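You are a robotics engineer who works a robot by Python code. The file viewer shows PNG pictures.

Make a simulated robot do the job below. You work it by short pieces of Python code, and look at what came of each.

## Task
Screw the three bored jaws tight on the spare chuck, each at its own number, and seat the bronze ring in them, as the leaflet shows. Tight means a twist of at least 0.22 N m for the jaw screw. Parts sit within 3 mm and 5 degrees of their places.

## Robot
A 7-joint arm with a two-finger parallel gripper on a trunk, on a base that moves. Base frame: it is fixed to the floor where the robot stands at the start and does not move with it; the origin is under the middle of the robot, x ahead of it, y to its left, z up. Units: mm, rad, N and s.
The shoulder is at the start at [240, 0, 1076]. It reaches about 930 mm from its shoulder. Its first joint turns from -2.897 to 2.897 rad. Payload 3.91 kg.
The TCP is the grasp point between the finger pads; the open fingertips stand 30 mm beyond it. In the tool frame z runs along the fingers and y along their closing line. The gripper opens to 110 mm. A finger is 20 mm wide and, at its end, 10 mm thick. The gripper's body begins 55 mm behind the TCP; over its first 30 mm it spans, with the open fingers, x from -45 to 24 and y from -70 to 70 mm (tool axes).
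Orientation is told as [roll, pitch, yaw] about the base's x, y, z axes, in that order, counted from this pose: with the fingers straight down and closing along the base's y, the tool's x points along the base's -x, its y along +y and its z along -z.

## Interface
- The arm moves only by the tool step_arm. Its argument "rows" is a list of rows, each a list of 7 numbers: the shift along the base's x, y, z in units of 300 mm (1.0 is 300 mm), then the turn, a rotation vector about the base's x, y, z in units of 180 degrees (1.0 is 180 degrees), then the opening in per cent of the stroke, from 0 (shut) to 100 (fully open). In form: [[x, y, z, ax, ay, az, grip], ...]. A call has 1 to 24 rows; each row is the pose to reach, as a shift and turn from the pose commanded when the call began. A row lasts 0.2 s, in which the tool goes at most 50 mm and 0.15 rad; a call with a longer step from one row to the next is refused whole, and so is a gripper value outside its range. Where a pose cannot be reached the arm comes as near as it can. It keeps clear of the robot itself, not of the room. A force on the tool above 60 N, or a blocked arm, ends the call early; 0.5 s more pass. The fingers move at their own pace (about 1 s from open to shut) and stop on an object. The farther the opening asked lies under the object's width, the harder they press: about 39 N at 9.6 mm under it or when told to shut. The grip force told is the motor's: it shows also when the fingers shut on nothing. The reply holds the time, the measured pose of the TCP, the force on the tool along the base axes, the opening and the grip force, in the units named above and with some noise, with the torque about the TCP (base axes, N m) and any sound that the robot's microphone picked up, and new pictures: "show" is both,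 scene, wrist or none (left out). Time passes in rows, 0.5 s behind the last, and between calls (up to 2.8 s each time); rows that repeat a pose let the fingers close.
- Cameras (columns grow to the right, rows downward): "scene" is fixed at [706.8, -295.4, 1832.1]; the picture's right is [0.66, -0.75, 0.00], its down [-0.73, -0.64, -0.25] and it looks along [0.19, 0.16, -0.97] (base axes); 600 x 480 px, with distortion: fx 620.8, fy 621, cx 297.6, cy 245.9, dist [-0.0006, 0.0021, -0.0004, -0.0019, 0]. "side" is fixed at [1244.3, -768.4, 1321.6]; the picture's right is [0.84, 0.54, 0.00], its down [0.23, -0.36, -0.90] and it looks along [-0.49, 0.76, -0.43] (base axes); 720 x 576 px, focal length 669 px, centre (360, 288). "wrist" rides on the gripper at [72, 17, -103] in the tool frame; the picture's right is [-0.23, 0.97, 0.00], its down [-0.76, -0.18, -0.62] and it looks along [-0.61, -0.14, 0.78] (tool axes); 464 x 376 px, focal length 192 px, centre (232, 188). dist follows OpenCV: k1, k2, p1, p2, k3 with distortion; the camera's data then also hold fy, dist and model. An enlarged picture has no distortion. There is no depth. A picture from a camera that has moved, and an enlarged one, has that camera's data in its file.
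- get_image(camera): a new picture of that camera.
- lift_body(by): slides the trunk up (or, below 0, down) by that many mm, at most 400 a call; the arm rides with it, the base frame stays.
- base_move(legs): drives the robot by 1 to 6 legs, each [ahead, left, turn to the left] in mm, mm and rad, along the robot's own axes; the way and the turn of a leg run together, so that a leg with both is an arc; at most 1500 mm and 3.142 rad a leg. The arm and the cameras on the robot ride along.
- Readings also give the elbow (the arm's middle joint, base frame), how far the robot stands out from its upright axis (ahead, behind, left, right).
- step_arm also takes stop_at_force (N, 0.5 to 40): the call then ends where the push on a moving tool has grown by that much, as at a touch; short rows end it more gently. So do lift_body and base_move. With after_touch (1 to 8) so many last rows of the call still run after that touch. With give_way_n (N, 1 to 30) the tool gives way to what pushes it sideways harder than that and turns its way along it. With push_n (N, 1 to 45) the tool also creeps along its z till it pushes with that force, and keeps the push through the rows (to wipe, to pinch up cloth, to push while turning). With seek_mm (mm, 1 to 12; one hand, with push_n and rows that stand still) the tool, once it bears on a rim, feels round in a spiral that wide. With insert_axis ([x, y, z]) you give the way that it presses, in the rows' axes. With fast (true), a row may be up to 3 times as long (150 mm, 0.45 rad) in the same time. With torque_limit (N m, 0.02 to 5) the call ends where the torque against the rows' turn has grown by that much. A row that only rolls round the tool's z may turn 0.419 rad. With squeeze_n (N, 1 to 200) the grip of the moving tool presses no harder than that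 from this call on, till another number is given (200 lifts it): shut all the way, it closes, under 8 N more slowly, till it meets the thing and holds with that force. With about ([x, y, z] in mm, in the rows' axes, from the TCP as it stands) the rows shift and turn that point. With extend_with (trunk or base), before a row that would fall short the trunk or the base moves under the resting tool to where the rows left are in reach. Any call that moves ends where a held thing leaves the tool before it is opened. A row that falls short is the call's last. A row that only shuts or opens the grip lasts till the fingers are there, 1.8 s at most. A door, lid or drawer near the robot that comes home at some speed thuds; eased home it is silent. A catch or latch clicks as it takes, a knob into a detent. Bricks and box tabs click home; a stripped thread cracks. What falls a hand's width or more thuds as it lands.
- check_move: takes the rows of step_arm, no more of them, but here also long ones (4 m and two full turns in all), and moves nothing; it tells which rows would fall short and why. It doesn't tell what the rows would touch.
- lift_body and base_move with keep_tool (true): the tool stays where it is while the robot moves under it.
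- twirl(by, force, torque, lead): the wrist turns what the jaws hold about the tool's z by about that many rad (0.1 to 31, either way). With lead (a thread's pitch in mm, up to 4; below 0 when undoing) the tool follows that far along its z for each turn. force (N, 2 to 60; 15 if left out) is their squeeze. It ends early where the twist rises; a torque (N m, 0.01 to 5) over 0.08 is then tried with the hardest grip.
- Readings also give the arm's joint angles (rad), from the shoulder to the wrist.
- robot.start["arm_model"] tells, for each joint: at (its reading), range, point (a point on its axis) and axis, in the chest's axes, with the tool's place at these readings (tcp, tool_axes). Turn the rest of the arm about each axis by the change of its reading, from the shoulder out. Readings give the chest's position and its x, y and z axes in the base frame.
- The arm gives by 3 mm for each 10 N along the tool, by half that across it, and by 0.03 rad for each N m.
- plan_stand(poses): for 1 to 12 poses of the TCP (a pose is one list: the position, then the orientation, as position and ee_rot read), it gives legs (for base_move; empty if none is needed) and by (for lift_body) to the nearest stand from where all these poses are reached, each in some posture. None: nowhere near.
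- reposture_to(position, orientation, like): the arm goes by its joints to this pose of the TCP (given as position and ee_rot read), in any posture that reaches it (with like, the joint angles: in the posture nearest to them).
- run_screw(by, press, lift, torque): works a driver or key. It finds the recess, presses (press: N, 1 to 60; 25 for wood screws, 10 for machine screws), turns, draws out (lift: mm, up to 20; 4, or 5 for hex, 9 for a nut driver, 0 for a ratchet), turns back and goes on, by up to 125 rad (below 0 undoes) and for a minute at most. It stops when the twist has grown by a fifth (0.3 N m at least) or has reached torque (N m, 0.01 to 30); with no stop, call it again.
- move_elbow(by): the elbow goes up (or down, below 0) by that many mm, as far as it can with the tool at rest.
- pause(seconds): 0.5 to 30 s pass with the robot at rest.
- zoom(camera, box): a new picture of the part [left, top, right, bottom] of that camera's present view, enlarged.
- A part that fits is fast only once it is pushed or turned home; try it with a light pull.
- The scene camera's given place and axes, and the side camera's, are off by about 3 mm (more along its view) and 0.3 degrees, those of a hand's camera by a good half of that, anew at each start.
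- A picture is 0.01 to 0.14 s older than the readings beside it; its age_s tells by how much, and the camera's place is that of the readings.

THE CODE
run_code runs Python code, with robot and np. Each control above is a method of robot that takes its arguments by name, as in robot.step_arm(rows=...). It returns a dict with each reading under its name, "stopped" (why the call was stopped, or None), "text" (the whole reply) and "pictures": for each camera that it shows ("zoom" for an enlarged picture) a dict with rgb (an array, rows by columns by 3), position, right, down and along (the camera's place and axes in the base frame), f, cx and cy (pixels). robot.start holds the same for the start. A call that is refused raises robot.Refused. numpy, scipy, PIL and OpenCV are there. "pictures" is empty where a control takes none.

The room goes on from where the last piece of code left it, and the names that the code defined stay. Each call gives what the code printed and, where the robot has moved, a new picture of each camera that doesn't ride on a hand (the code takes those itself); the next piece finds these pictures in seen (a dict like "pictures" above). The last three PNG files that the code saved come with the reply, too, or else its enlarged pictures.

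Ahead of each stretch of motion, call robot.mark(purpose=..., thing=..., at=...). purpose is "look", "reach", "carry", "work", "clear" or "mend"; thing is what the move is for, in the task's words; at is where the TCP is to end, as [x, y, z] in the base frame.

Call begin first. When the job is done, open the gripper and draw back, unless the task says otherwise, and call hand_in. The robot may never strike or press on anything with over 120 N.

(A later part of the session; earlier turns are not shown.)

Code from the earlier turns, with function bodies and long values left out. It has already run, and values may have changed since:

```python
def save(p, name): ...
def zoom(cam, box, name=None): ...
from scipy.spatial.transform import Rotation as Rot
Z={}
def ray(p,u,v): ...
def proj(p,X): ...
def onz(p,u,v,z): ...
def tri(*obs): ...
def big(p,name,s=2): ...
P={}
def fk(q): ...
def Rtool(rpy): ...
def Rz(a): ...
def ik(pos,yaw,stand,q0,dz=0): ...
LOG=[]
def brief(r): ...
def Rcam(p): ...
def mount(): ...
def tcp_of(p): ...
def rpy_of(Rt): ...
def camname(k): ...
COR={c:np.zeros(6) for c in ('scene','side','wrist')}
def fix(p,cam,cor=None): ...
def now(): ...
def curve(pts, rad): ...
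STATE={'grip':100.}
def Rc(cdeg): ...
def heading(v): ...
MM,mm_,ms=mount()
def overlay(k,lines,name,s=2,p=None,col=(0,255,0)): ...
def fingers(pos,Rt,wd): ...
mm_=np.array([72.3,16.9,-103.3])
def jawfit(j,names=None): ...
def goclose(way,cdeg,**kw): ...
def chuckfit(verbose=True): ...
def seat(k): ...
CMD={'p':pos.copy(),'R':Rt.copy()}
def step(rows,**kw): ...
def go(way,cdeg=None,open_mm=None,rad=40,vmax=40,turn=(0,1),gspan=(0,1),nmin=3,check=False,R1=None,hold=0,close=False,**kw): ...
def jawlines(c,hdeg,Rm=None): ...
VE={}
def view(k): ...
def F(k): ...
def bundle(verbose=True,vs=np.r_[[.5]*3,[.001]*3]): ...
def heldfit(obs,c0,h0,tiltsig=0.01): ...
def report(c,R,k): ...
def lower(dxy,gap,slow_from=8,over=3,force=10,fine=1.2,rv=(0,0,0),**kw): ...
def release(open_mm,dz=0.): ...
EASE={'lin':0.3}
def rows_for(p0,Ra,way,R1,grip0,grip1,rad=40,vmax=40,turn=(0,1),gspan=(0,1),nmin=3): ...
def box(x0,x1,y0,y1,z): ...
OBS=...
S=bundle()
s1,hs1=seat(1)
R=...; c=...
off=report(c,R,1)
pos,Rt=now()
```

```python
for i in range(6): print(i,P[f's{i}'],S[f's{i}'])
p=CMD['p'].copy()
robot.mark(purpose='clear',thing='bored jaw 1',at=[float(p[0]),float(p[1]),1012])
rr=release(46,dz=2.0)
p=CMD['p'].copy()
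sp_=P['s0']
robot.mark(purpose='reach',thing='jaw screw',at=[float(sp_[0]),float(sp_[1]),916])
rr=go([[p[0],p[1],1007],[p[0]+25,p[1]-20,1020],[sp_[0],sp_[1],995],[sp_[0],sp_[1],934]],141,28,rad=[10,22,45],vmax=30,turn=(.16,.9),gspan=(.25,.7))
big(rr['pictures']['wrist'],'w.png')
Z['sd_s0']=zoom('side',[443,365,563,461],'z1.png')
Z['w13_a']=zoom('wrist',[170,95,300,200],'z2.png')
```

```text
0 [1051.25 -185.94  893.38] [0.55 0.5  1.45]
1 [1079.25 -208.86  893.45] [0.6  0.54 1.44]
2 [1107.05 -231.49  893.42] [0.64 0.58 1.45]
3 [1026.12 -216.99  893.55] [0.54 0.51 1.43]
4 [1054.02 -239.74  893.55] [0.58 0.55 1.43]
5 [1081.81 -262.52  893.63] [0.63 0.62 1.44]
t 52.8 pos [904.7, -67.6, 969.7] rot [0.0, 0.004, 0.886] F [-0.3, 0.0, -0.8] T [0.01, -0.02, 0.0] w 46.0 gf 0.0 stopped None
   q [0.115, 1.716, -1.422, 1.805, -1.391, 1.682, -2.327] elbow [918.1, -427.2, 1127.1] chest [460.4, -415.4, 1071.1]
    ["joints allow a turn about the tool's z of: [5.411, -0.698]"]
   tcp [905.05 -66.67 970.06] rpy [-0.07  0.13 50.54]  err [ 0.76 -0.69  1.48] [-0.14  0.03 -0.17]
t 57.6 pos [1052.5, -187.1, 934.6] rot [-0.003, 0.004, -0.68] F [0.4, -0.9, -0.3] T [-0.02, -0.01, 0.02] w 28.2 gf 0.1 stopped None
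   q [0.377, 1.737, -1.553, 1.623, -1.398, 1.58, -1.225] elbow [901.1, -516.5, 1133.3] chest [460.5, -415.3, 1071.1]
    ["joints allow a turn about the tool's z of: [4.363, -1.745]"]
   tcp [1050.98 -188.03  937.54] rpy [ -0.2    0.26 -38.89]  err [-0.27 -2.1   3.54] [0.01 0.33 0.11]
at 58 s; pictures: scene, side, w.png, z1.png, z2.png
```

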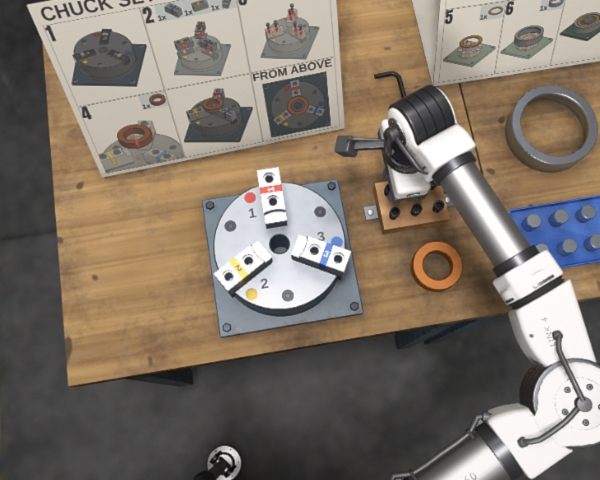

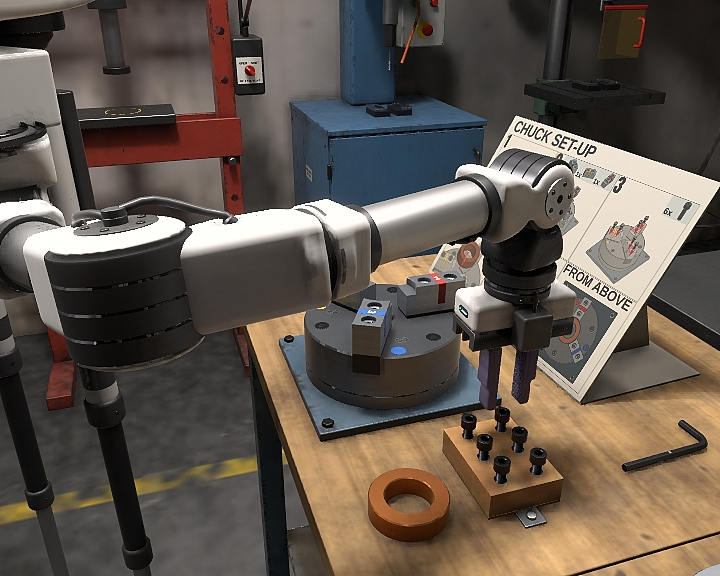

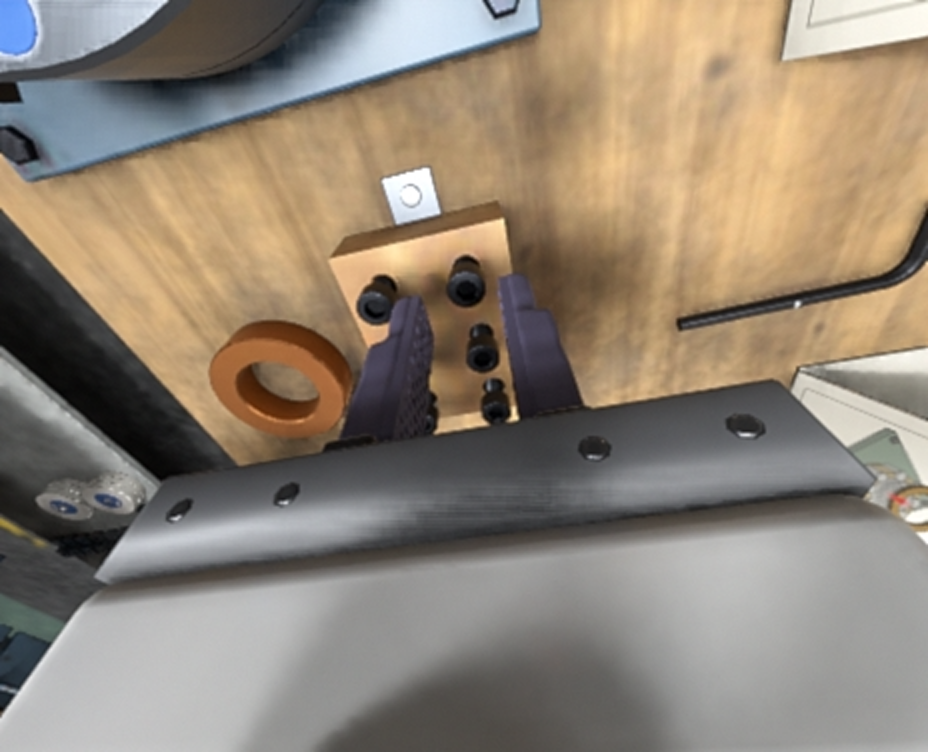

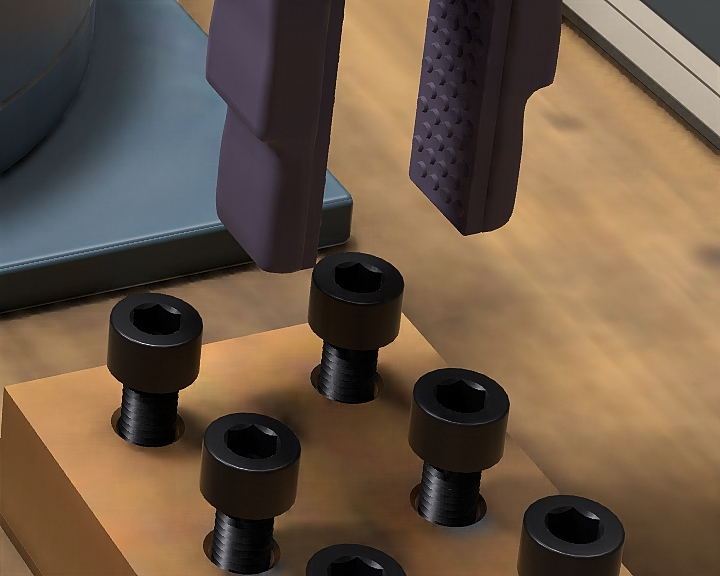

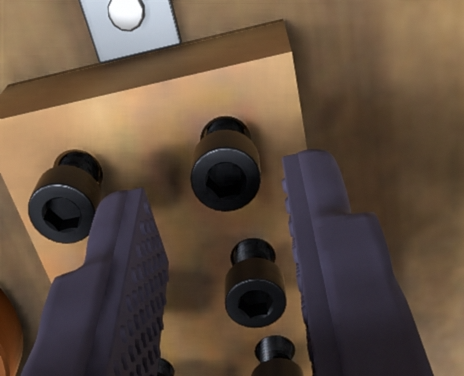

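```python
Z['w13_b']=zoom('wrist',[95,115,225,220],'z3.png')
OBS+=[('w13_a','s0',225,179),('w13_a','s3',61,213),('w13_a','s1',255,303),('w13_a','blk_c',293,52)]
VS=np.r_[[.9]*3,[.001]*3]
S=bundle(vs=VS); CH=chuckfit()
def tool_of(k): return tcp_of(fix(Z[k],'wrist',VE[view(k)]))
pos,Rt=tool_of('w13_a'); print(pos,P['s0'],Rt.T@(P['s0']-pos), S['s0'])
overlay('w13_a',fingers(pos,Rt,28),'z1.png'); overlay('sd_s0',fingers(pos,Rt,28),'z2.png',s=1.5)
for k,x in (('w1_a',LOG[0]),('w2_a',LOG[1]),('w3_a',LOG[2]),('w5_a',LOG[5]),('w13_a',LOG[-1])): print(k,tool_of(k)[0],x['position'])
```

```text
scene [-1.66  1.66  0.2 ] [-0.1  -0.04  0.06]
side [-0.47  0.7  -0.19] [ 0.12 -0.01  0.03]
wrist [0.16 1.51 1.75] [-0.09 -0.14  0.03]
w0 [-0.03  0.68 -0.13] [-0.02 -0.02  0.01]
w1 [-0.43  0.86  0.82] [0.01 0.   0.02]
w11 [ 0.05 -0.15 -0.07] [ 0.    0.02 -0.04]
w13 [ 0.88 -0.89  0.88] [ 0.01  0.01 -0.  ]
w2 [-0.86 -0.39 -0.43] [ 0.01 -0.01 -0.01]
w3 [-0.19 -0.46  0.01] [-0.   -0.08  0.06]
w5 [ 0.39 -0.1   0.01] [-0.01  0.02 -0.01]
w8 [ 0.28  1.48 -0.67] [-0.01  0.02 -0.01]
rms 0.636007036513787 big [('sc_m2', 'm2_ib', [-0.2, -2.6]), ('sd_j3', 'j3_ba', [-3.1, 0.5]), ('sd_blk', 'blk_d', [2.8, -1.3])]
chuck [ 860.98 -120.68  930.65] 50.721153112862254 [104.66  27.05  73.  ] rms 0.11235748762702603
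[1051.59 -187.35  936.28] [1051.16 -185.8   893.69] [ 1.11  1.07 42.6 ] [0.66 0.63 1.46]
w1_a [733.26 106.57 935.67] [734.1, 108.5, 934.7]
w2_a [735.6  105.16 888.04] [735.5, 105.3, 887.8]
w3_a [ 762.7    52.8  1011.45] [764.7, 53.2, 1011.2]
w5_a [ 886.5  -184.12  984.99] [887.1, -184.0, 984.6]
w13_a [1051.59 -187.35  936.28] [1052.5, -187.1, 934.6]
at 58 s; pictures: z3.png, z1.png, z2.png
```

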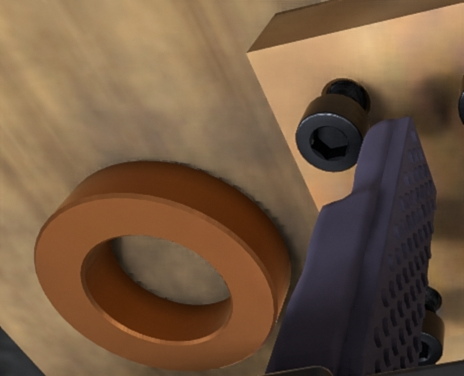

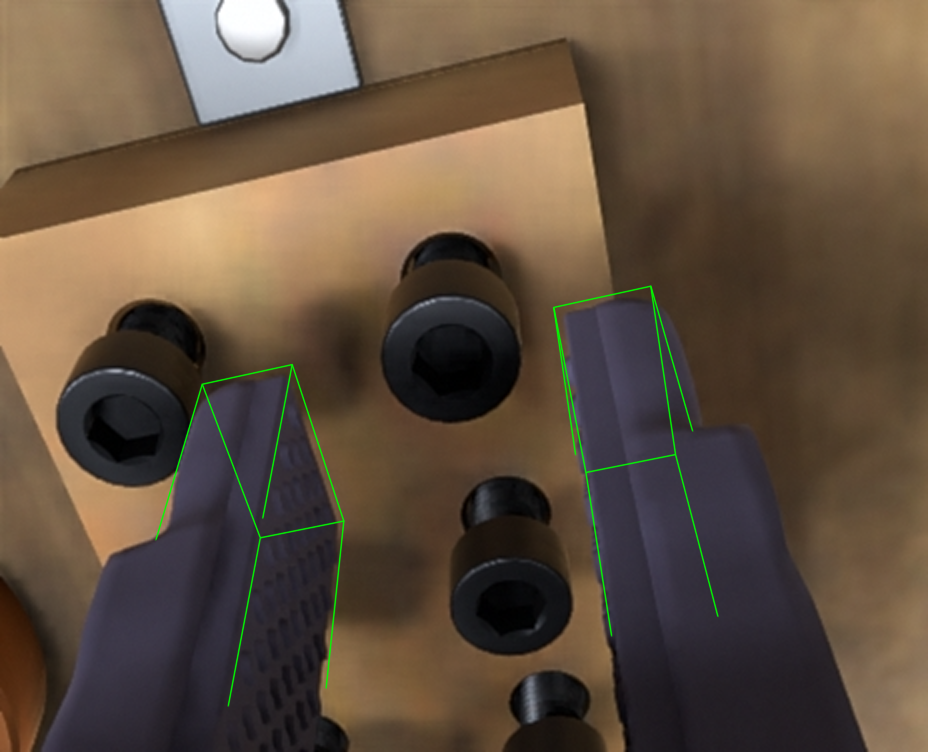

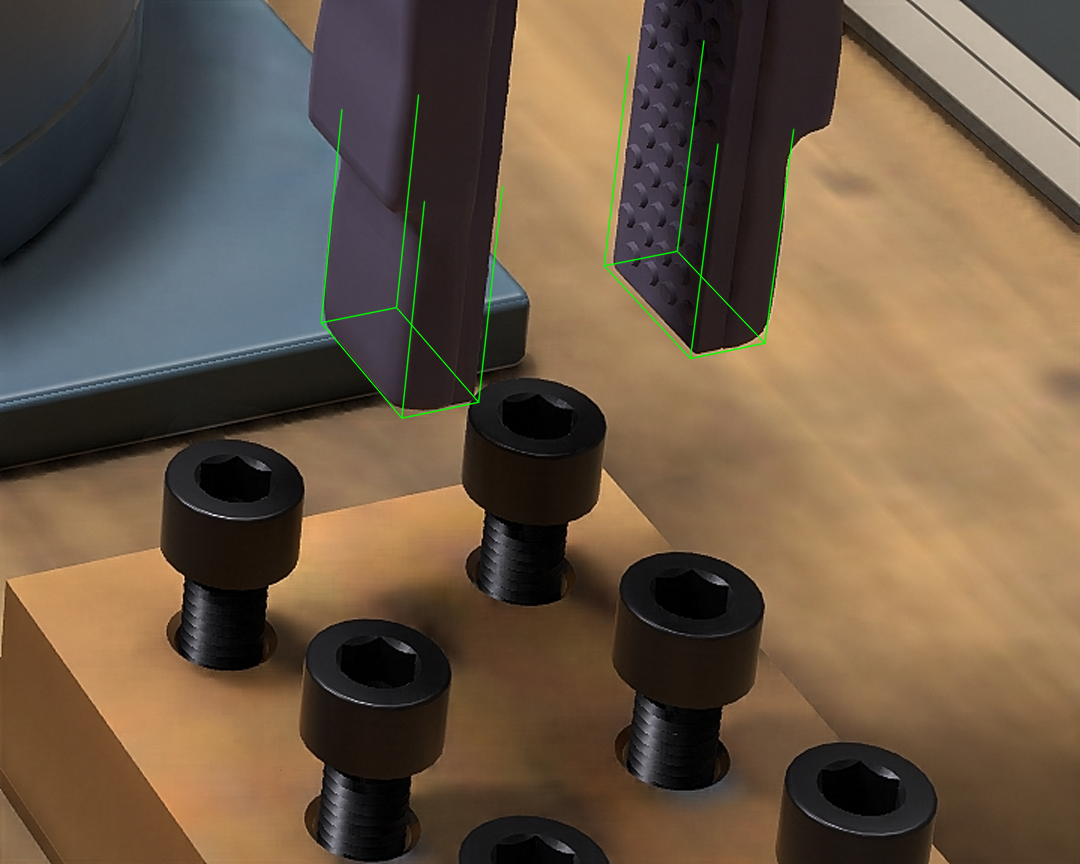

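```python
CMD['p']=pos.copy()
CMD['R']=Rot.from_rotvec(np.radians([0,0.15,0])).as_matrix()@CMD['R']
sp_=P['s0']
rr=go([[sp_[0],sp_[1],928],[sp_[0],sp_[1],sp_[2]+22]],141,rad=4,vmax=8,hold=1,close=True)
Z['sd_s0b']=zoom('side',[443,365,563,461],'z1.png')
Z['w14_a']=zoom('wrist',[185,110,285,191],'z2.png')
```

```text
t 59.6 pos [1052.6, -185.5, 912.4] rot [0.007, 0.006, -0.68] F [-0.3, -0.3, -0.1] T [0.0, 0.0, 0.02] w 15.1 gf 39.0 stopped None
   q [0.38, 1.709, -1.581, 1.639, -1.431, 1.543, -1.216] elbow [902.6, -518.0, 1122.2] chest [460.4, -415.3, 1071.1]
    ['mean force: [0.33, 0.22, 0.29]', "joints allow a turn about the tool's z of: [4.363, -1.745]"]
   tcp [1051.38 -187.26  913.14] rpy [  0.3    0.22 -39.  ]  err [ 0.23 -1.46 -2.55] [ 0.37 -0.02 -0.  ]
at 60 s; pictures: scene, side, z1.png, z2.png
```

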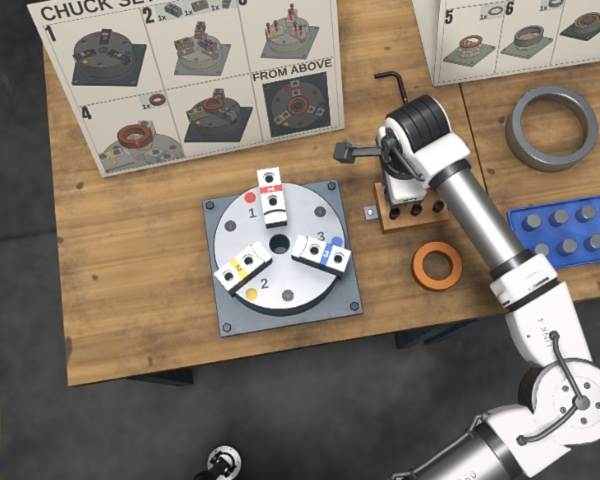

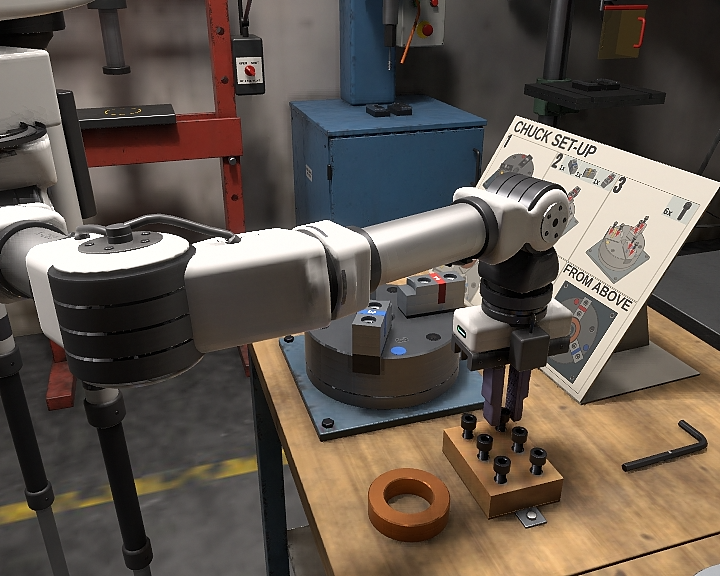

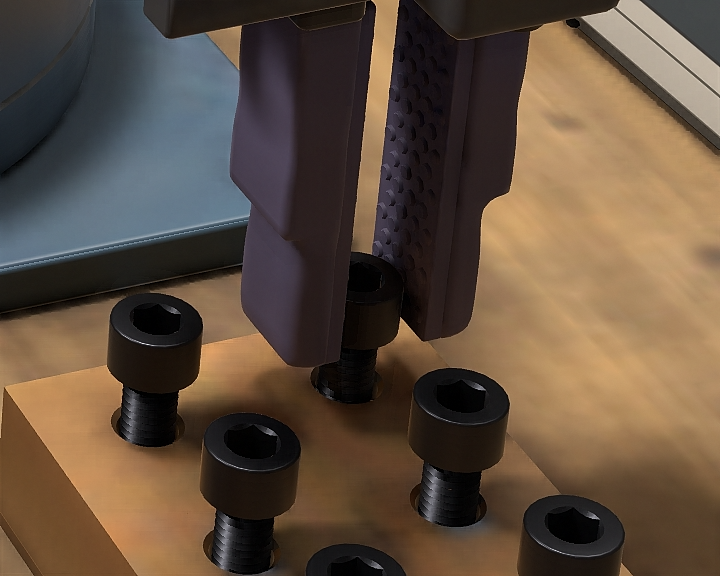

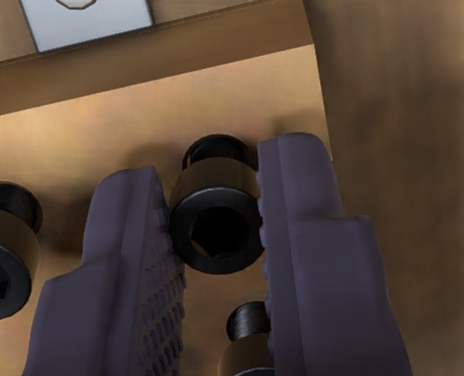

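```python
def camtool(k):
    # the picture's camera expressed in the tool frame
    q=dict(Z[k]); R2=MM@Rot.from_rotvec(COR['wrist'][3:]).as_matrix()
    q['position']=mm_+MM@COR['wrist'][:3]; q['right'],q['down'],q['along']=R2.T; return q
FC=np.array([-10,0.6,29.7])
def tool_from_side(k,uv,sg,wd,Rt,zk=None,xs=-1):
    pt=Rt@np.array([10*xs,sg*(wd/2+0.6),29.7]); return pt
print('check',proj(F('sd_s0'),pos+Rt@[-10,14.6,29.7]),proj(F('sd_s0'),pos+Rt@[-10,-14.6,29.7]))
OBS+=[('w14_a','blk_c',313,44)]
p1,R1=now()
for z in (912.5,913.,913.5,914.):
    X=onz(F('sd_s0b'),424,340,z-29.7); print(z,X-R1@[-10,15.1/2+.6,29.7])
for zt in (18.5,19.5,20.5): print(zt,onz(camtool('w14_a'),217,230,zt))
t=np.linspace(0,2*np.pi,49)
def circ(c,r): return np.c_[c[0]+r*np.cos(t),c[1]+r*np.sin(t),c[2]+0*t]
c=onz(camtool('w14_a'),217,230,19.5)
overlay('w14_a',[circ(c,8),circ(c+[0,0,10],8)]+fingers(np.zeros(3),np.eye(3),15.1),'z1.png',p=camtool('w14_a'))
```

```text
check [463.41 237.03] [316.18 267.43]
912.5 [1050.82 -183.11  912.5 ]
913.0 [1051.02 -183.78  913.  ]
913.5 [1051.23 -184.45  913.5 ]
914.0 [1051.44 -185.12  914.  ]
18.5 [ 1.47  0.13 18.5 ]
19.5 [ 0.9  -0.01 19.5 ]
20.5 [ 0.34 -0.14 20.5 ]
at 60 s; pictures: z1.png
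```

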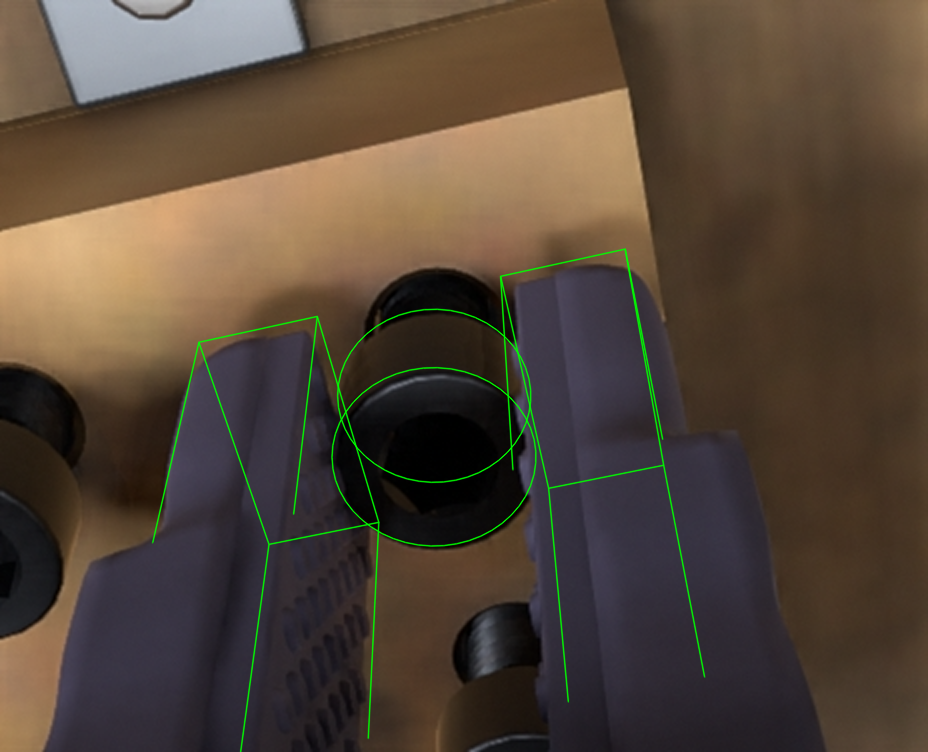

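```python
def hole(k,which):
    s,hs=seat(k); return s+(18 if which=='i' else -18)*Rz(np.radians(hs))[:,0]+[0,0,38]
CMD['p']=np.array([1051.2,-185.5,913.8])
EASE['lin']=0.0
H=hole(3,'o'); print(H)
robot.mark(purpose='carry',thing='jaw screw',at=[float(H[0]),float(H[1]),1001])
p=CMD['p'].copy()
rr=go([[p[0],p[1],960],[p[0]-8,p[1]-1,1058],[H[0],H[1],1060],[H[0],H[1],1046]],141,rad=[6,70,13],vmax=28)
big(rr['pictures']['wrist'],'w.png')
Z['sd_i0']=zoom('side',[310,245,430,341],'z1.png')
Z['w15_a']=zoom('wrist',[170,75,300,180],'z2.png')
```

```text
[ 893.17 -205.79  968.65]
t 63.1 pos [893.6, -205.3, 1045.8] rot [0.001, 0.004, -0.68] F [0.1, -0.1, -1.5] T [0.0, 0.0, 0.02] w 15.1 gf 39.0 stopped None
   q [0.546, 1.915, -1.265, 2.058, -1.124, 1.662, -0.885] elbow [863.2, -566.1, 1202.4] chest [460.5, -415.4, 1071.1]
    ["joints allow a turn about the tool's z of: [4.014, -2.094]"]
   tcp [ 892.81 -206.31 1045.85] rpy [  0.08   0.1  -39.  ]  err [-0.36 -0.52 -0.15] [ 0.13  0.02 -0.  ]
at 63 s; pictures: scene, side, w.png, z1.png, z2.png
```

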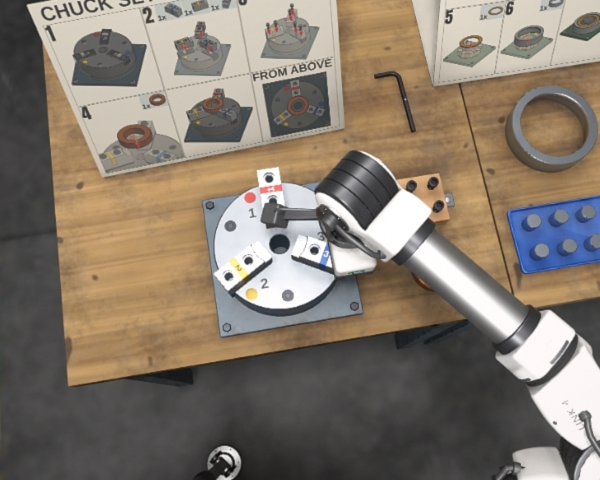

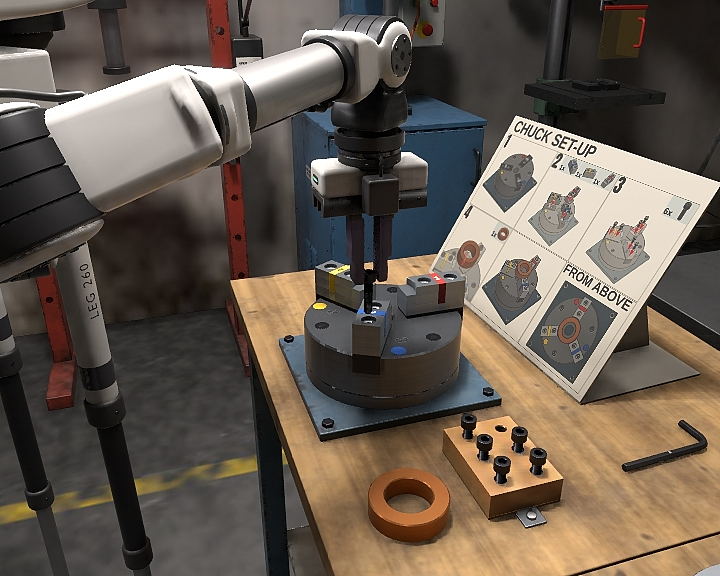

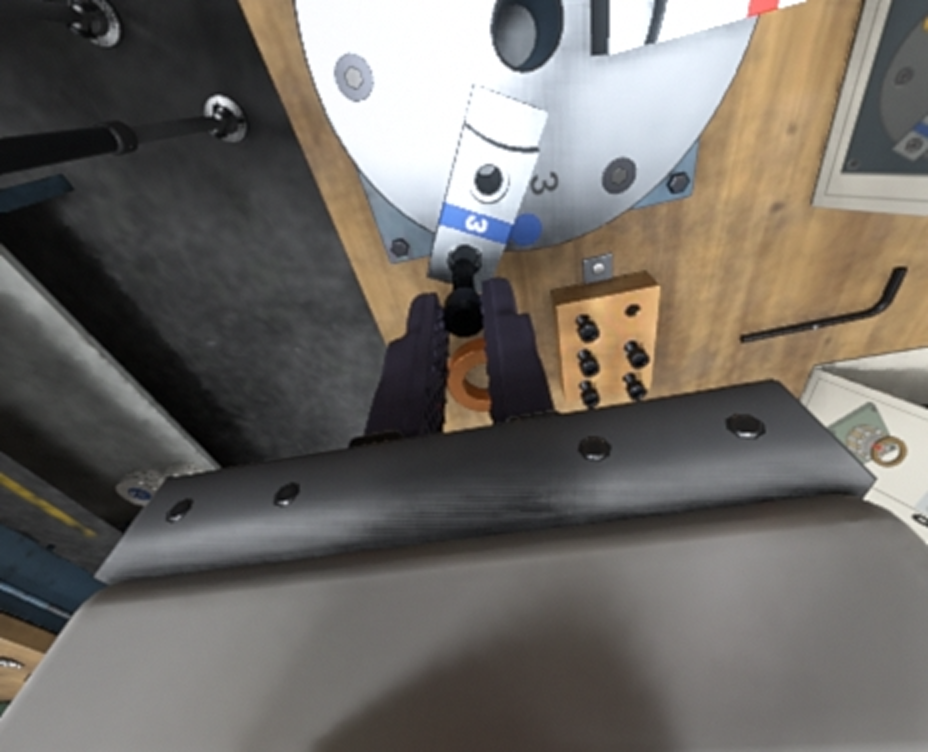

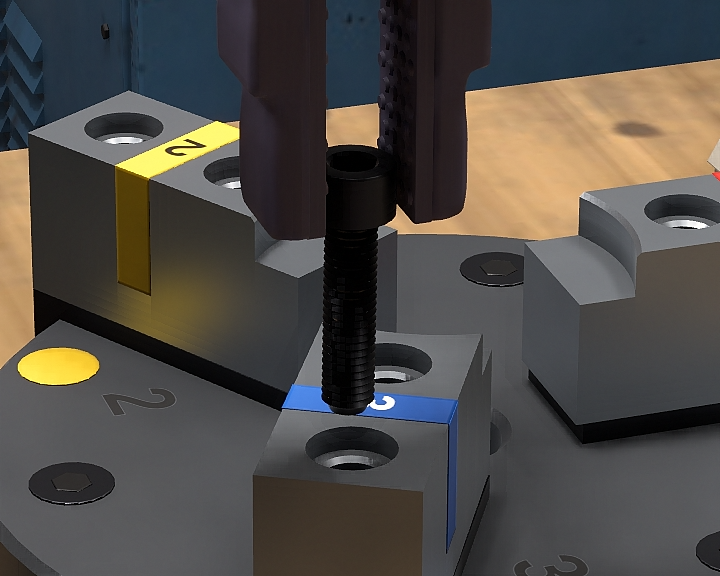

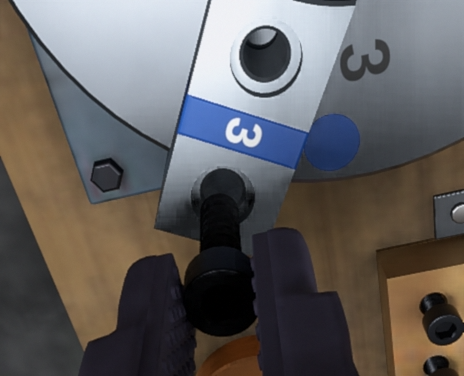

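```python
OBS+=[('sc_p3','p3_ba',533,216),('sc_p3','p3_bb',487,340),('sc_p3','p3_hb',457,257),('sc_p3','p3_hf',315,207),
('sd_p3b','p3_bb',192,266),('sd_p3b','p3_ba',363,281),('sd_p3b','p3_hb',292,238),('sd_p3b','p3_hf',328,154),
('sc_p2','p2_bb',54,292),('sc_p2','p2_ba',135,394),('sc_p2','p2_hb',138,302),('sc_p2','p2_hf',260,209),('sc_p2','p2_sb',319,94),('sc_p2','p2_sa',402,193),
('sd_i0','p2_ba',28,134),('sd_i0','p2_bb',130,91),('sd_i0','p2_hb',124,129),('sd_p2','p2_hf',394,173),('sd_p2','p2_sa',447,277),('sd_p2','p2_sb',547,231),
('w15_a','p3_bb',155,228),('w15_a','p3_hf',266,61),('w15_a','blue',333,142)]
Z['w15_b']=zoom('wrist',[190,110,270,175]); Z['w15_c']=zoom('wrist',[160,0,330,138],'z3.png')
S=bundle(vs=VS,verbose=False); CH=chuckfit()
for k in (2,3):
    c,h,_=jawfit(f'p{k}'); s,hs=seat(k); print(k,Rz(np.radians(hs)).T@(c-s),(h-hs+180)%360-180)
def bright(p,gm=0.55):
    q=dict(p); q['rgb']=(255*(p['rgb']/255.)**gm).astype(np.uint8); return q
def cyl(p,c0,c1,r):
    ax=c1-c0; v=np.array(p['position'])-c0; n=np.cross(ax,v); n/=np.linalg.norm(n)
    return [np.array([c0+s*r*n,c1+s*r*n]) for s in(-1,1)]
def screwlines(p,top,ax=np.array([0,0,-1.]),L=40):
    a=top+10*ax;b=top+(10+L-0.9)*ax;e=top+(10+L)*ax
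    return [circ(top,8),circ(a,8),circ(b,5),circ(e,4.1)]+cyl(p,top,a,8)+cyl(p,a,b,5)
pos,Rt=tool_of('w15_a'); print(pos)
top=pos+Rt@[0.3,0,20.5]; H=hole(3,'o'); print(top-H)
def holelines(H): return [(circ(H,8.75),(255,0,0)),(circ(H-[0,0,4],5.5),(255,0,0))]
overlay('sd_i0',screwlines(F('sd_i0'),top,Rt[:,2])+holelines(H),'z1.png',s=1.5,p=bright(F('sd_i0')))
overlay('w15_b',screwlines(F('w15_b'),top,Rt[:,2])+holelines(H),'z2.png',s=2,p=bright(F('w15_b')))
```

```text
chuck [ 860.94 -120.78  930.63] 50.698496875620144 [104.66  27.05  73.  ] rms 0.10649970523738927
2 [-0.26  0.4  37.84] -0.14371800518233613
3 [ 0.02  0.01 37.82] 0.09113385895619786
[ 892.49 -206.11 1045.8 ]
[-0.86  0.03 56.67]
at 63 s; pictures: z3.png, z1.png, z2.png
```

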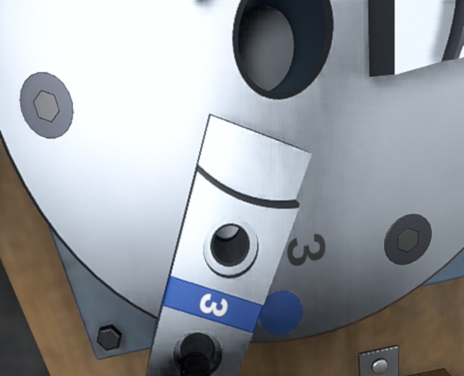

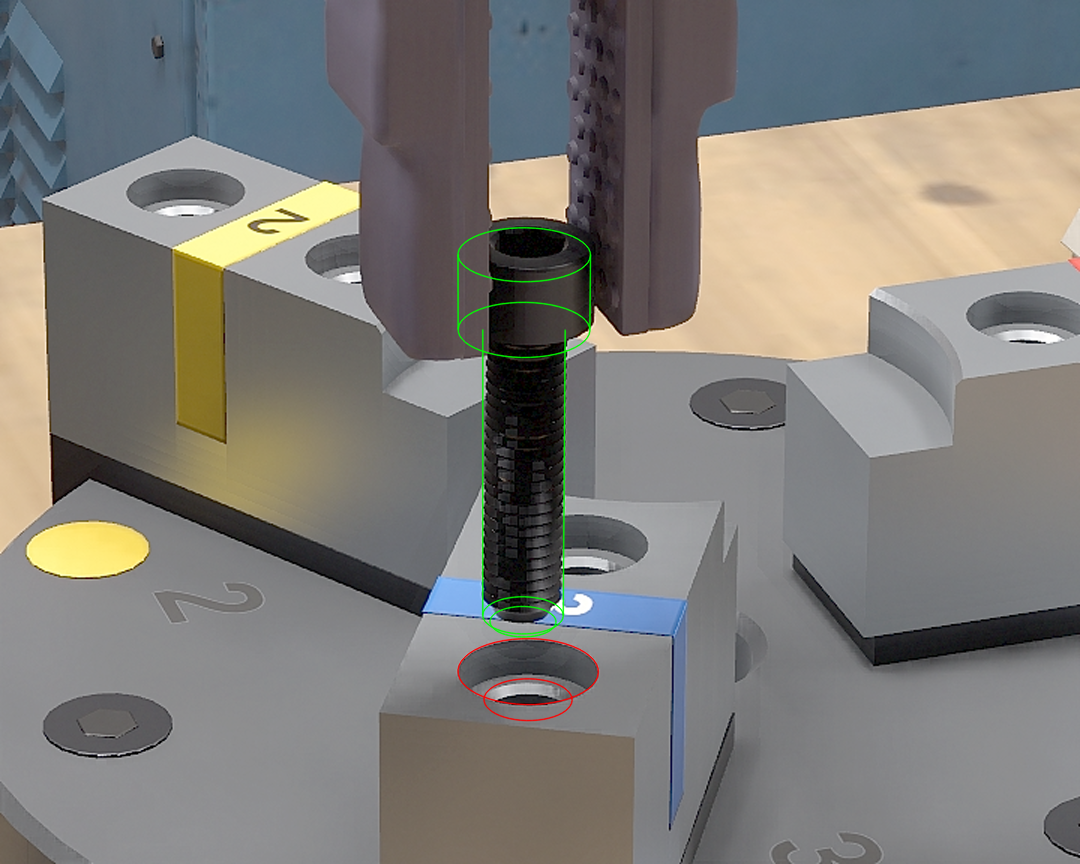

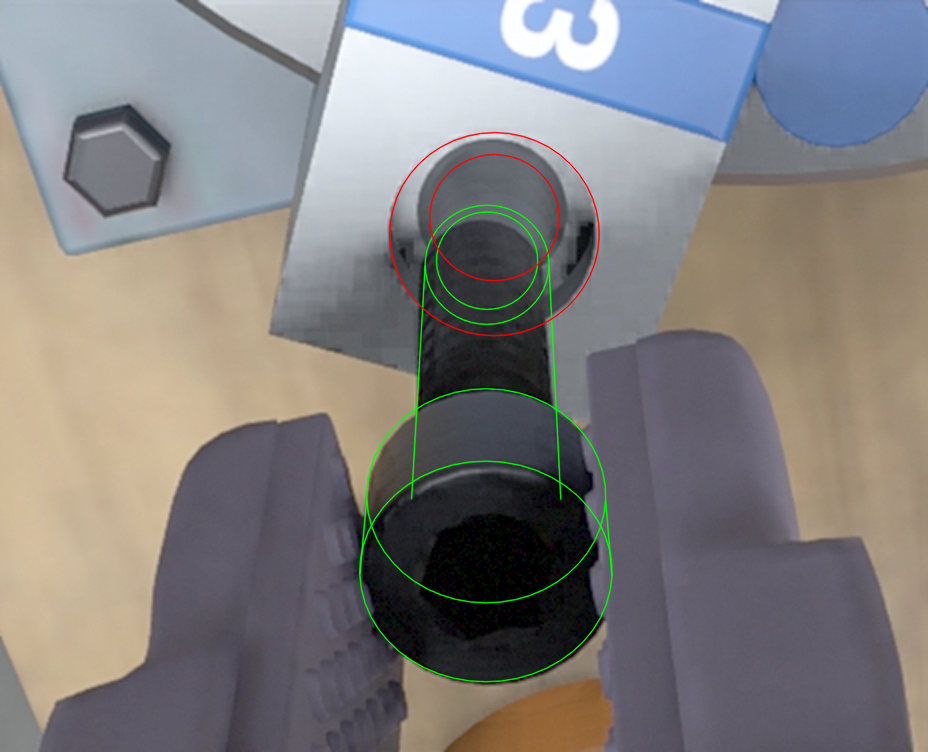

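```python
OBS+=[('w15_c','cs_a',46,105),('w15_c','cs_b',408,239),('w15_c','p3_sb',210,114),('w15_c','p3_sa',311,154),('w15_c','p3_hf',231,249),('w15_c','blue',281,312),('sc_p3','p3_sa',220,117),('sc_p3','p3_sb',175,236),('w15_b','p3_bb',135,166)]
S=bundle(vs=VS,verbose=False); CH=chuckfit()
pos,Rt=tool_of('w15_a'); print(pos,np.degrees(rpy_of(Rt)))
H=hole(3,'o')
top,e=tri((F('sd_i0'),531/1.5,243/1.5),(F('w15_b'),486/2,574/2)); print('top',top-H,e,Rt.T@(top-pos))
tip,e=tri((F('sd_i0'),523/1.5,600/1.5),(F('w15_b'),485/2,278/2)); print('tip',tip-H,e,Rt.T@(tip-pos))
ax=(tip-top)/np.linalg.norm(tip-top)
overlay('sd_i0',screwlines(F('sd_i0'),top,ax)+holelines(H)+fingers(pos,Rt,15.1),'z1.png',s=1.5,p=bright(F('sd_i0')))
overlay('w15_b',screwlines(F('w15_b'),top,ax)+holelines(H),'z2.png',s=2,p=bright(F('w15_b')))
```

```text
chuck [ 860.93 -120.77  930.63] 50.6958349782894 [104.66  27.05  73.  ] rms 0.10638701364490755
[ 892.7  -206.26 1045.63] [  0.09   0.09 -39.03]
top [-0.84  0.8  57.88] [0.41, 0.41] [ 1.05  0.59 19.12]
tip [-0.75 -0.11  9.84] [0.03, 0.03] [ 0.33 -0.14 67.15]
at 63 s; pictures: z1.png, z2.png
```

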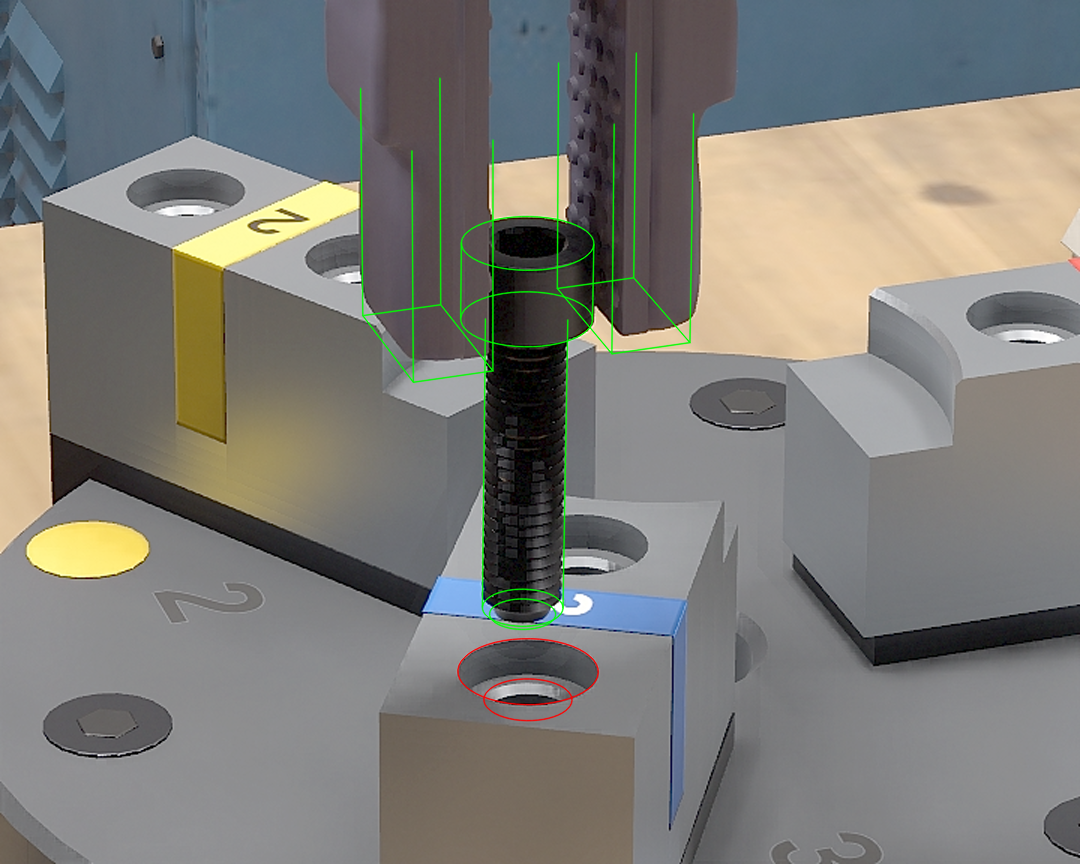

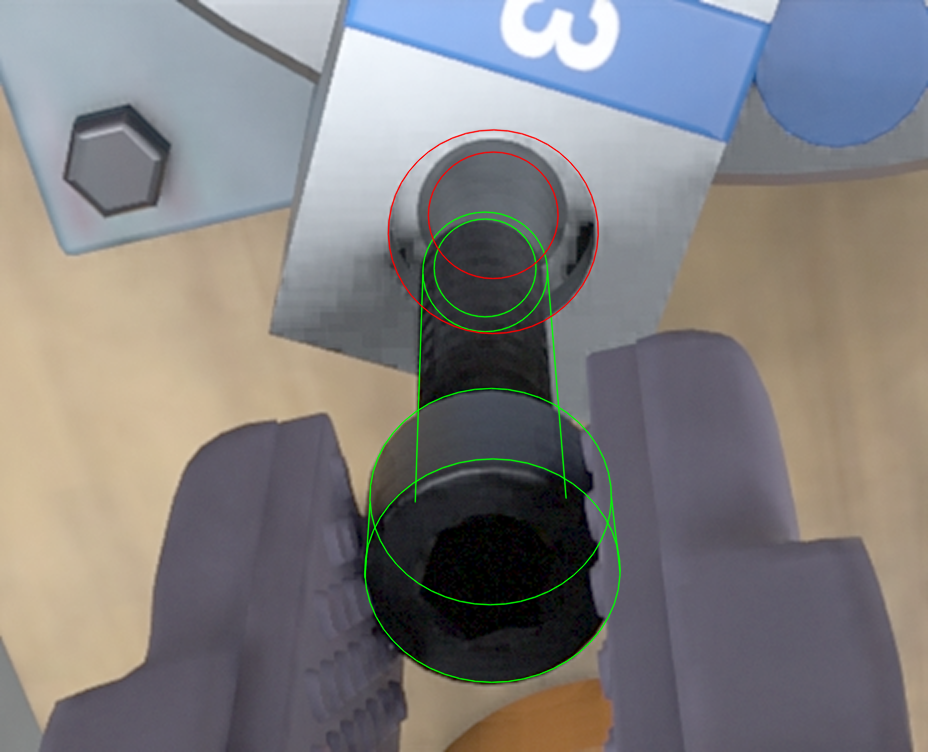

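```python
Z['sd_i0b']=zoom('side',[310,245,430,341])
print(Z['sd_i0b']['age_s'],Z['sd_i0']['age_s'],Z['w15_a']['age_s'],Z['w15_b']['age_s'],np.abs(Z['sd_i0b']['rgb'].astype(int)-Z['sd_i0']['rgb']).mean())
overlay('sd_i0b',screwlines(F('sd_i0'),top,ax)+holelines(H)+fingers(pos,Rt,15.1),'z1.png',s=1.5,p=bright(F('sd_i0b')))
for k in Z:
    if k.startswith('sd_') : print(k,Z[k]['age_s'],end='; ')
```

```text
0.088 0.088 0.027 0.027 0.7990644290123456
sd_m1 0.097; sd_m2 0.097; sd_m3 0.097; sd_ring 0.097; sd_blk 0.097; sd_j3 0.097; sd_key 0.097; sd_grip 0.097; sd_rob 0.097; sd_g1 0.075; sd_g2 0.109; sd_h3 0.111; sd_j3b 0.106; sd_f3 0.106; sd_g4 0.077; sd_g5 0.11; sd_p3 0.069; sd_p3b 0.08; sd_g6 0.08; sd_h2 0.098; sd_p2 0.065; sd_g7 0.116; sd_h1 0.118; sd_p1 0.119; sd_s0 0.12; sd_s0b 0.12; sd_i0 0.088; sd_i0b 0.088;
at 63 s; pictures: z1.png
```

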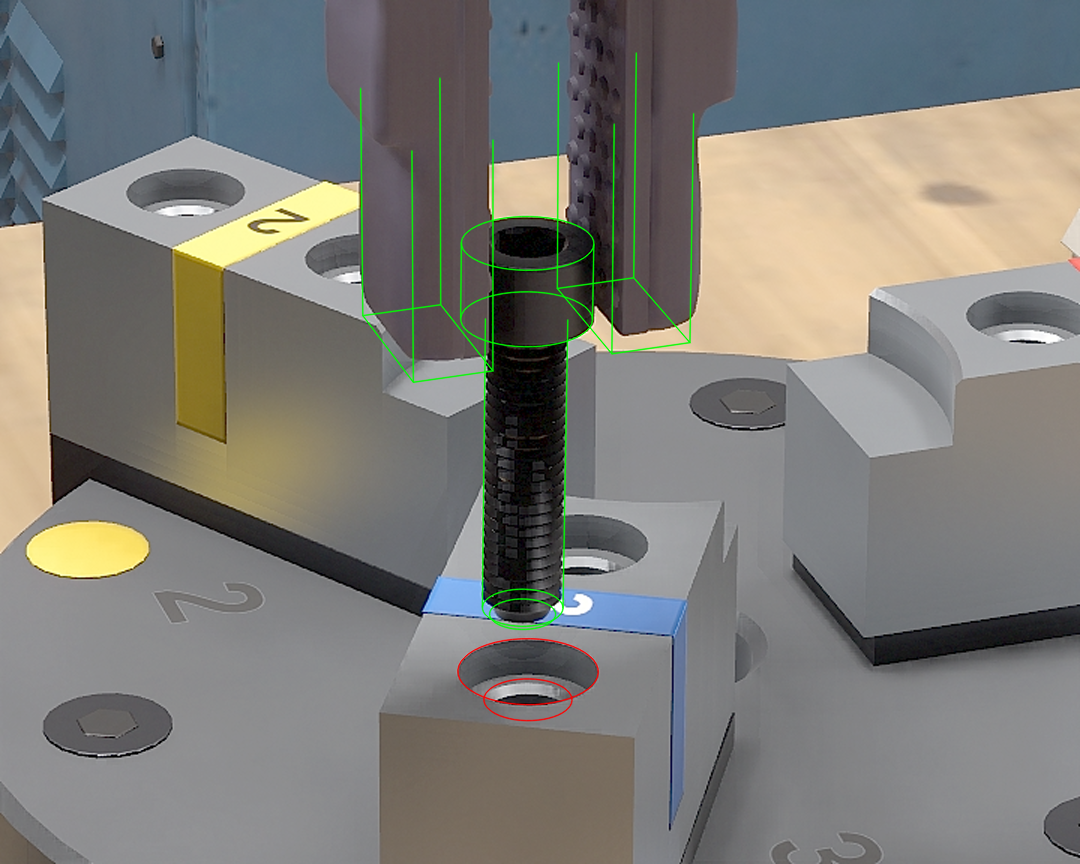

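```python
def feed(dxy,total,force=7,fine=1.2,slow=7,**kw):
    g=STATE['grip']; zs=[];z=0
    for dz in (2.5,3.5,3.5,3.5): z+=dz; zs.append(z)
    n=int(np.ceil((total-slow-z)/4.6)); zs+=list(np.linspace(z,total-slow,n+1)[1:])
    n=int(np.ceil(slow/fine)); zs+=list(np.linspace(total-slow,total,n+1)[1:]); zs+=[total]*2
    rows=[[dxy[0]*min(1,(i+1)/2)/300,dxy[1]*min(1,(i+1)/2)/300,-z/300,0,0,0,g] for i,z in enumerate(zs)]
    return step(rows,stop_at_force=force,**kw)
rr=feed([0.7,0.0],47.0)
Z['sd_i1']=zoom('side',[320,270,420,350]); big(bright(Z['sd_i1']),'z1.png',1.5)
Z['w16_b']=zoom('wrist',[185,110,285,191]); big(bright(Z['w16_b']),'z2.png',2)
```

```text
t 66.9 pos [894.3, -206.1, 999.2] rot [0.001, 0.004, -0.68] F [-0.9, -0.4, 2.5] T [-0.01, 0.04, 0.04] w 15.1 gf 39.1 stopped None
   q [0.546, 1.862, -1.353, 2.114, -1.208, 1.597, -0.867] elbow [868.8, -567.4, 1182.8] chest [460.3, -415.4, 1071.1]
    ['mean force: [-0.07, 0.15, 2.48]', "joints allow a turn about the tool's z of: [4.014, -2.094]"]
   tcp [ 893.08 -205.45 1001.56] rpy [  0.05   0.26 -38.97]  err [-0.8   0.33  2.56] [0.2  0.17 0.03]
at 67 s; pictures: scene, side, z1.png, z2.png
```

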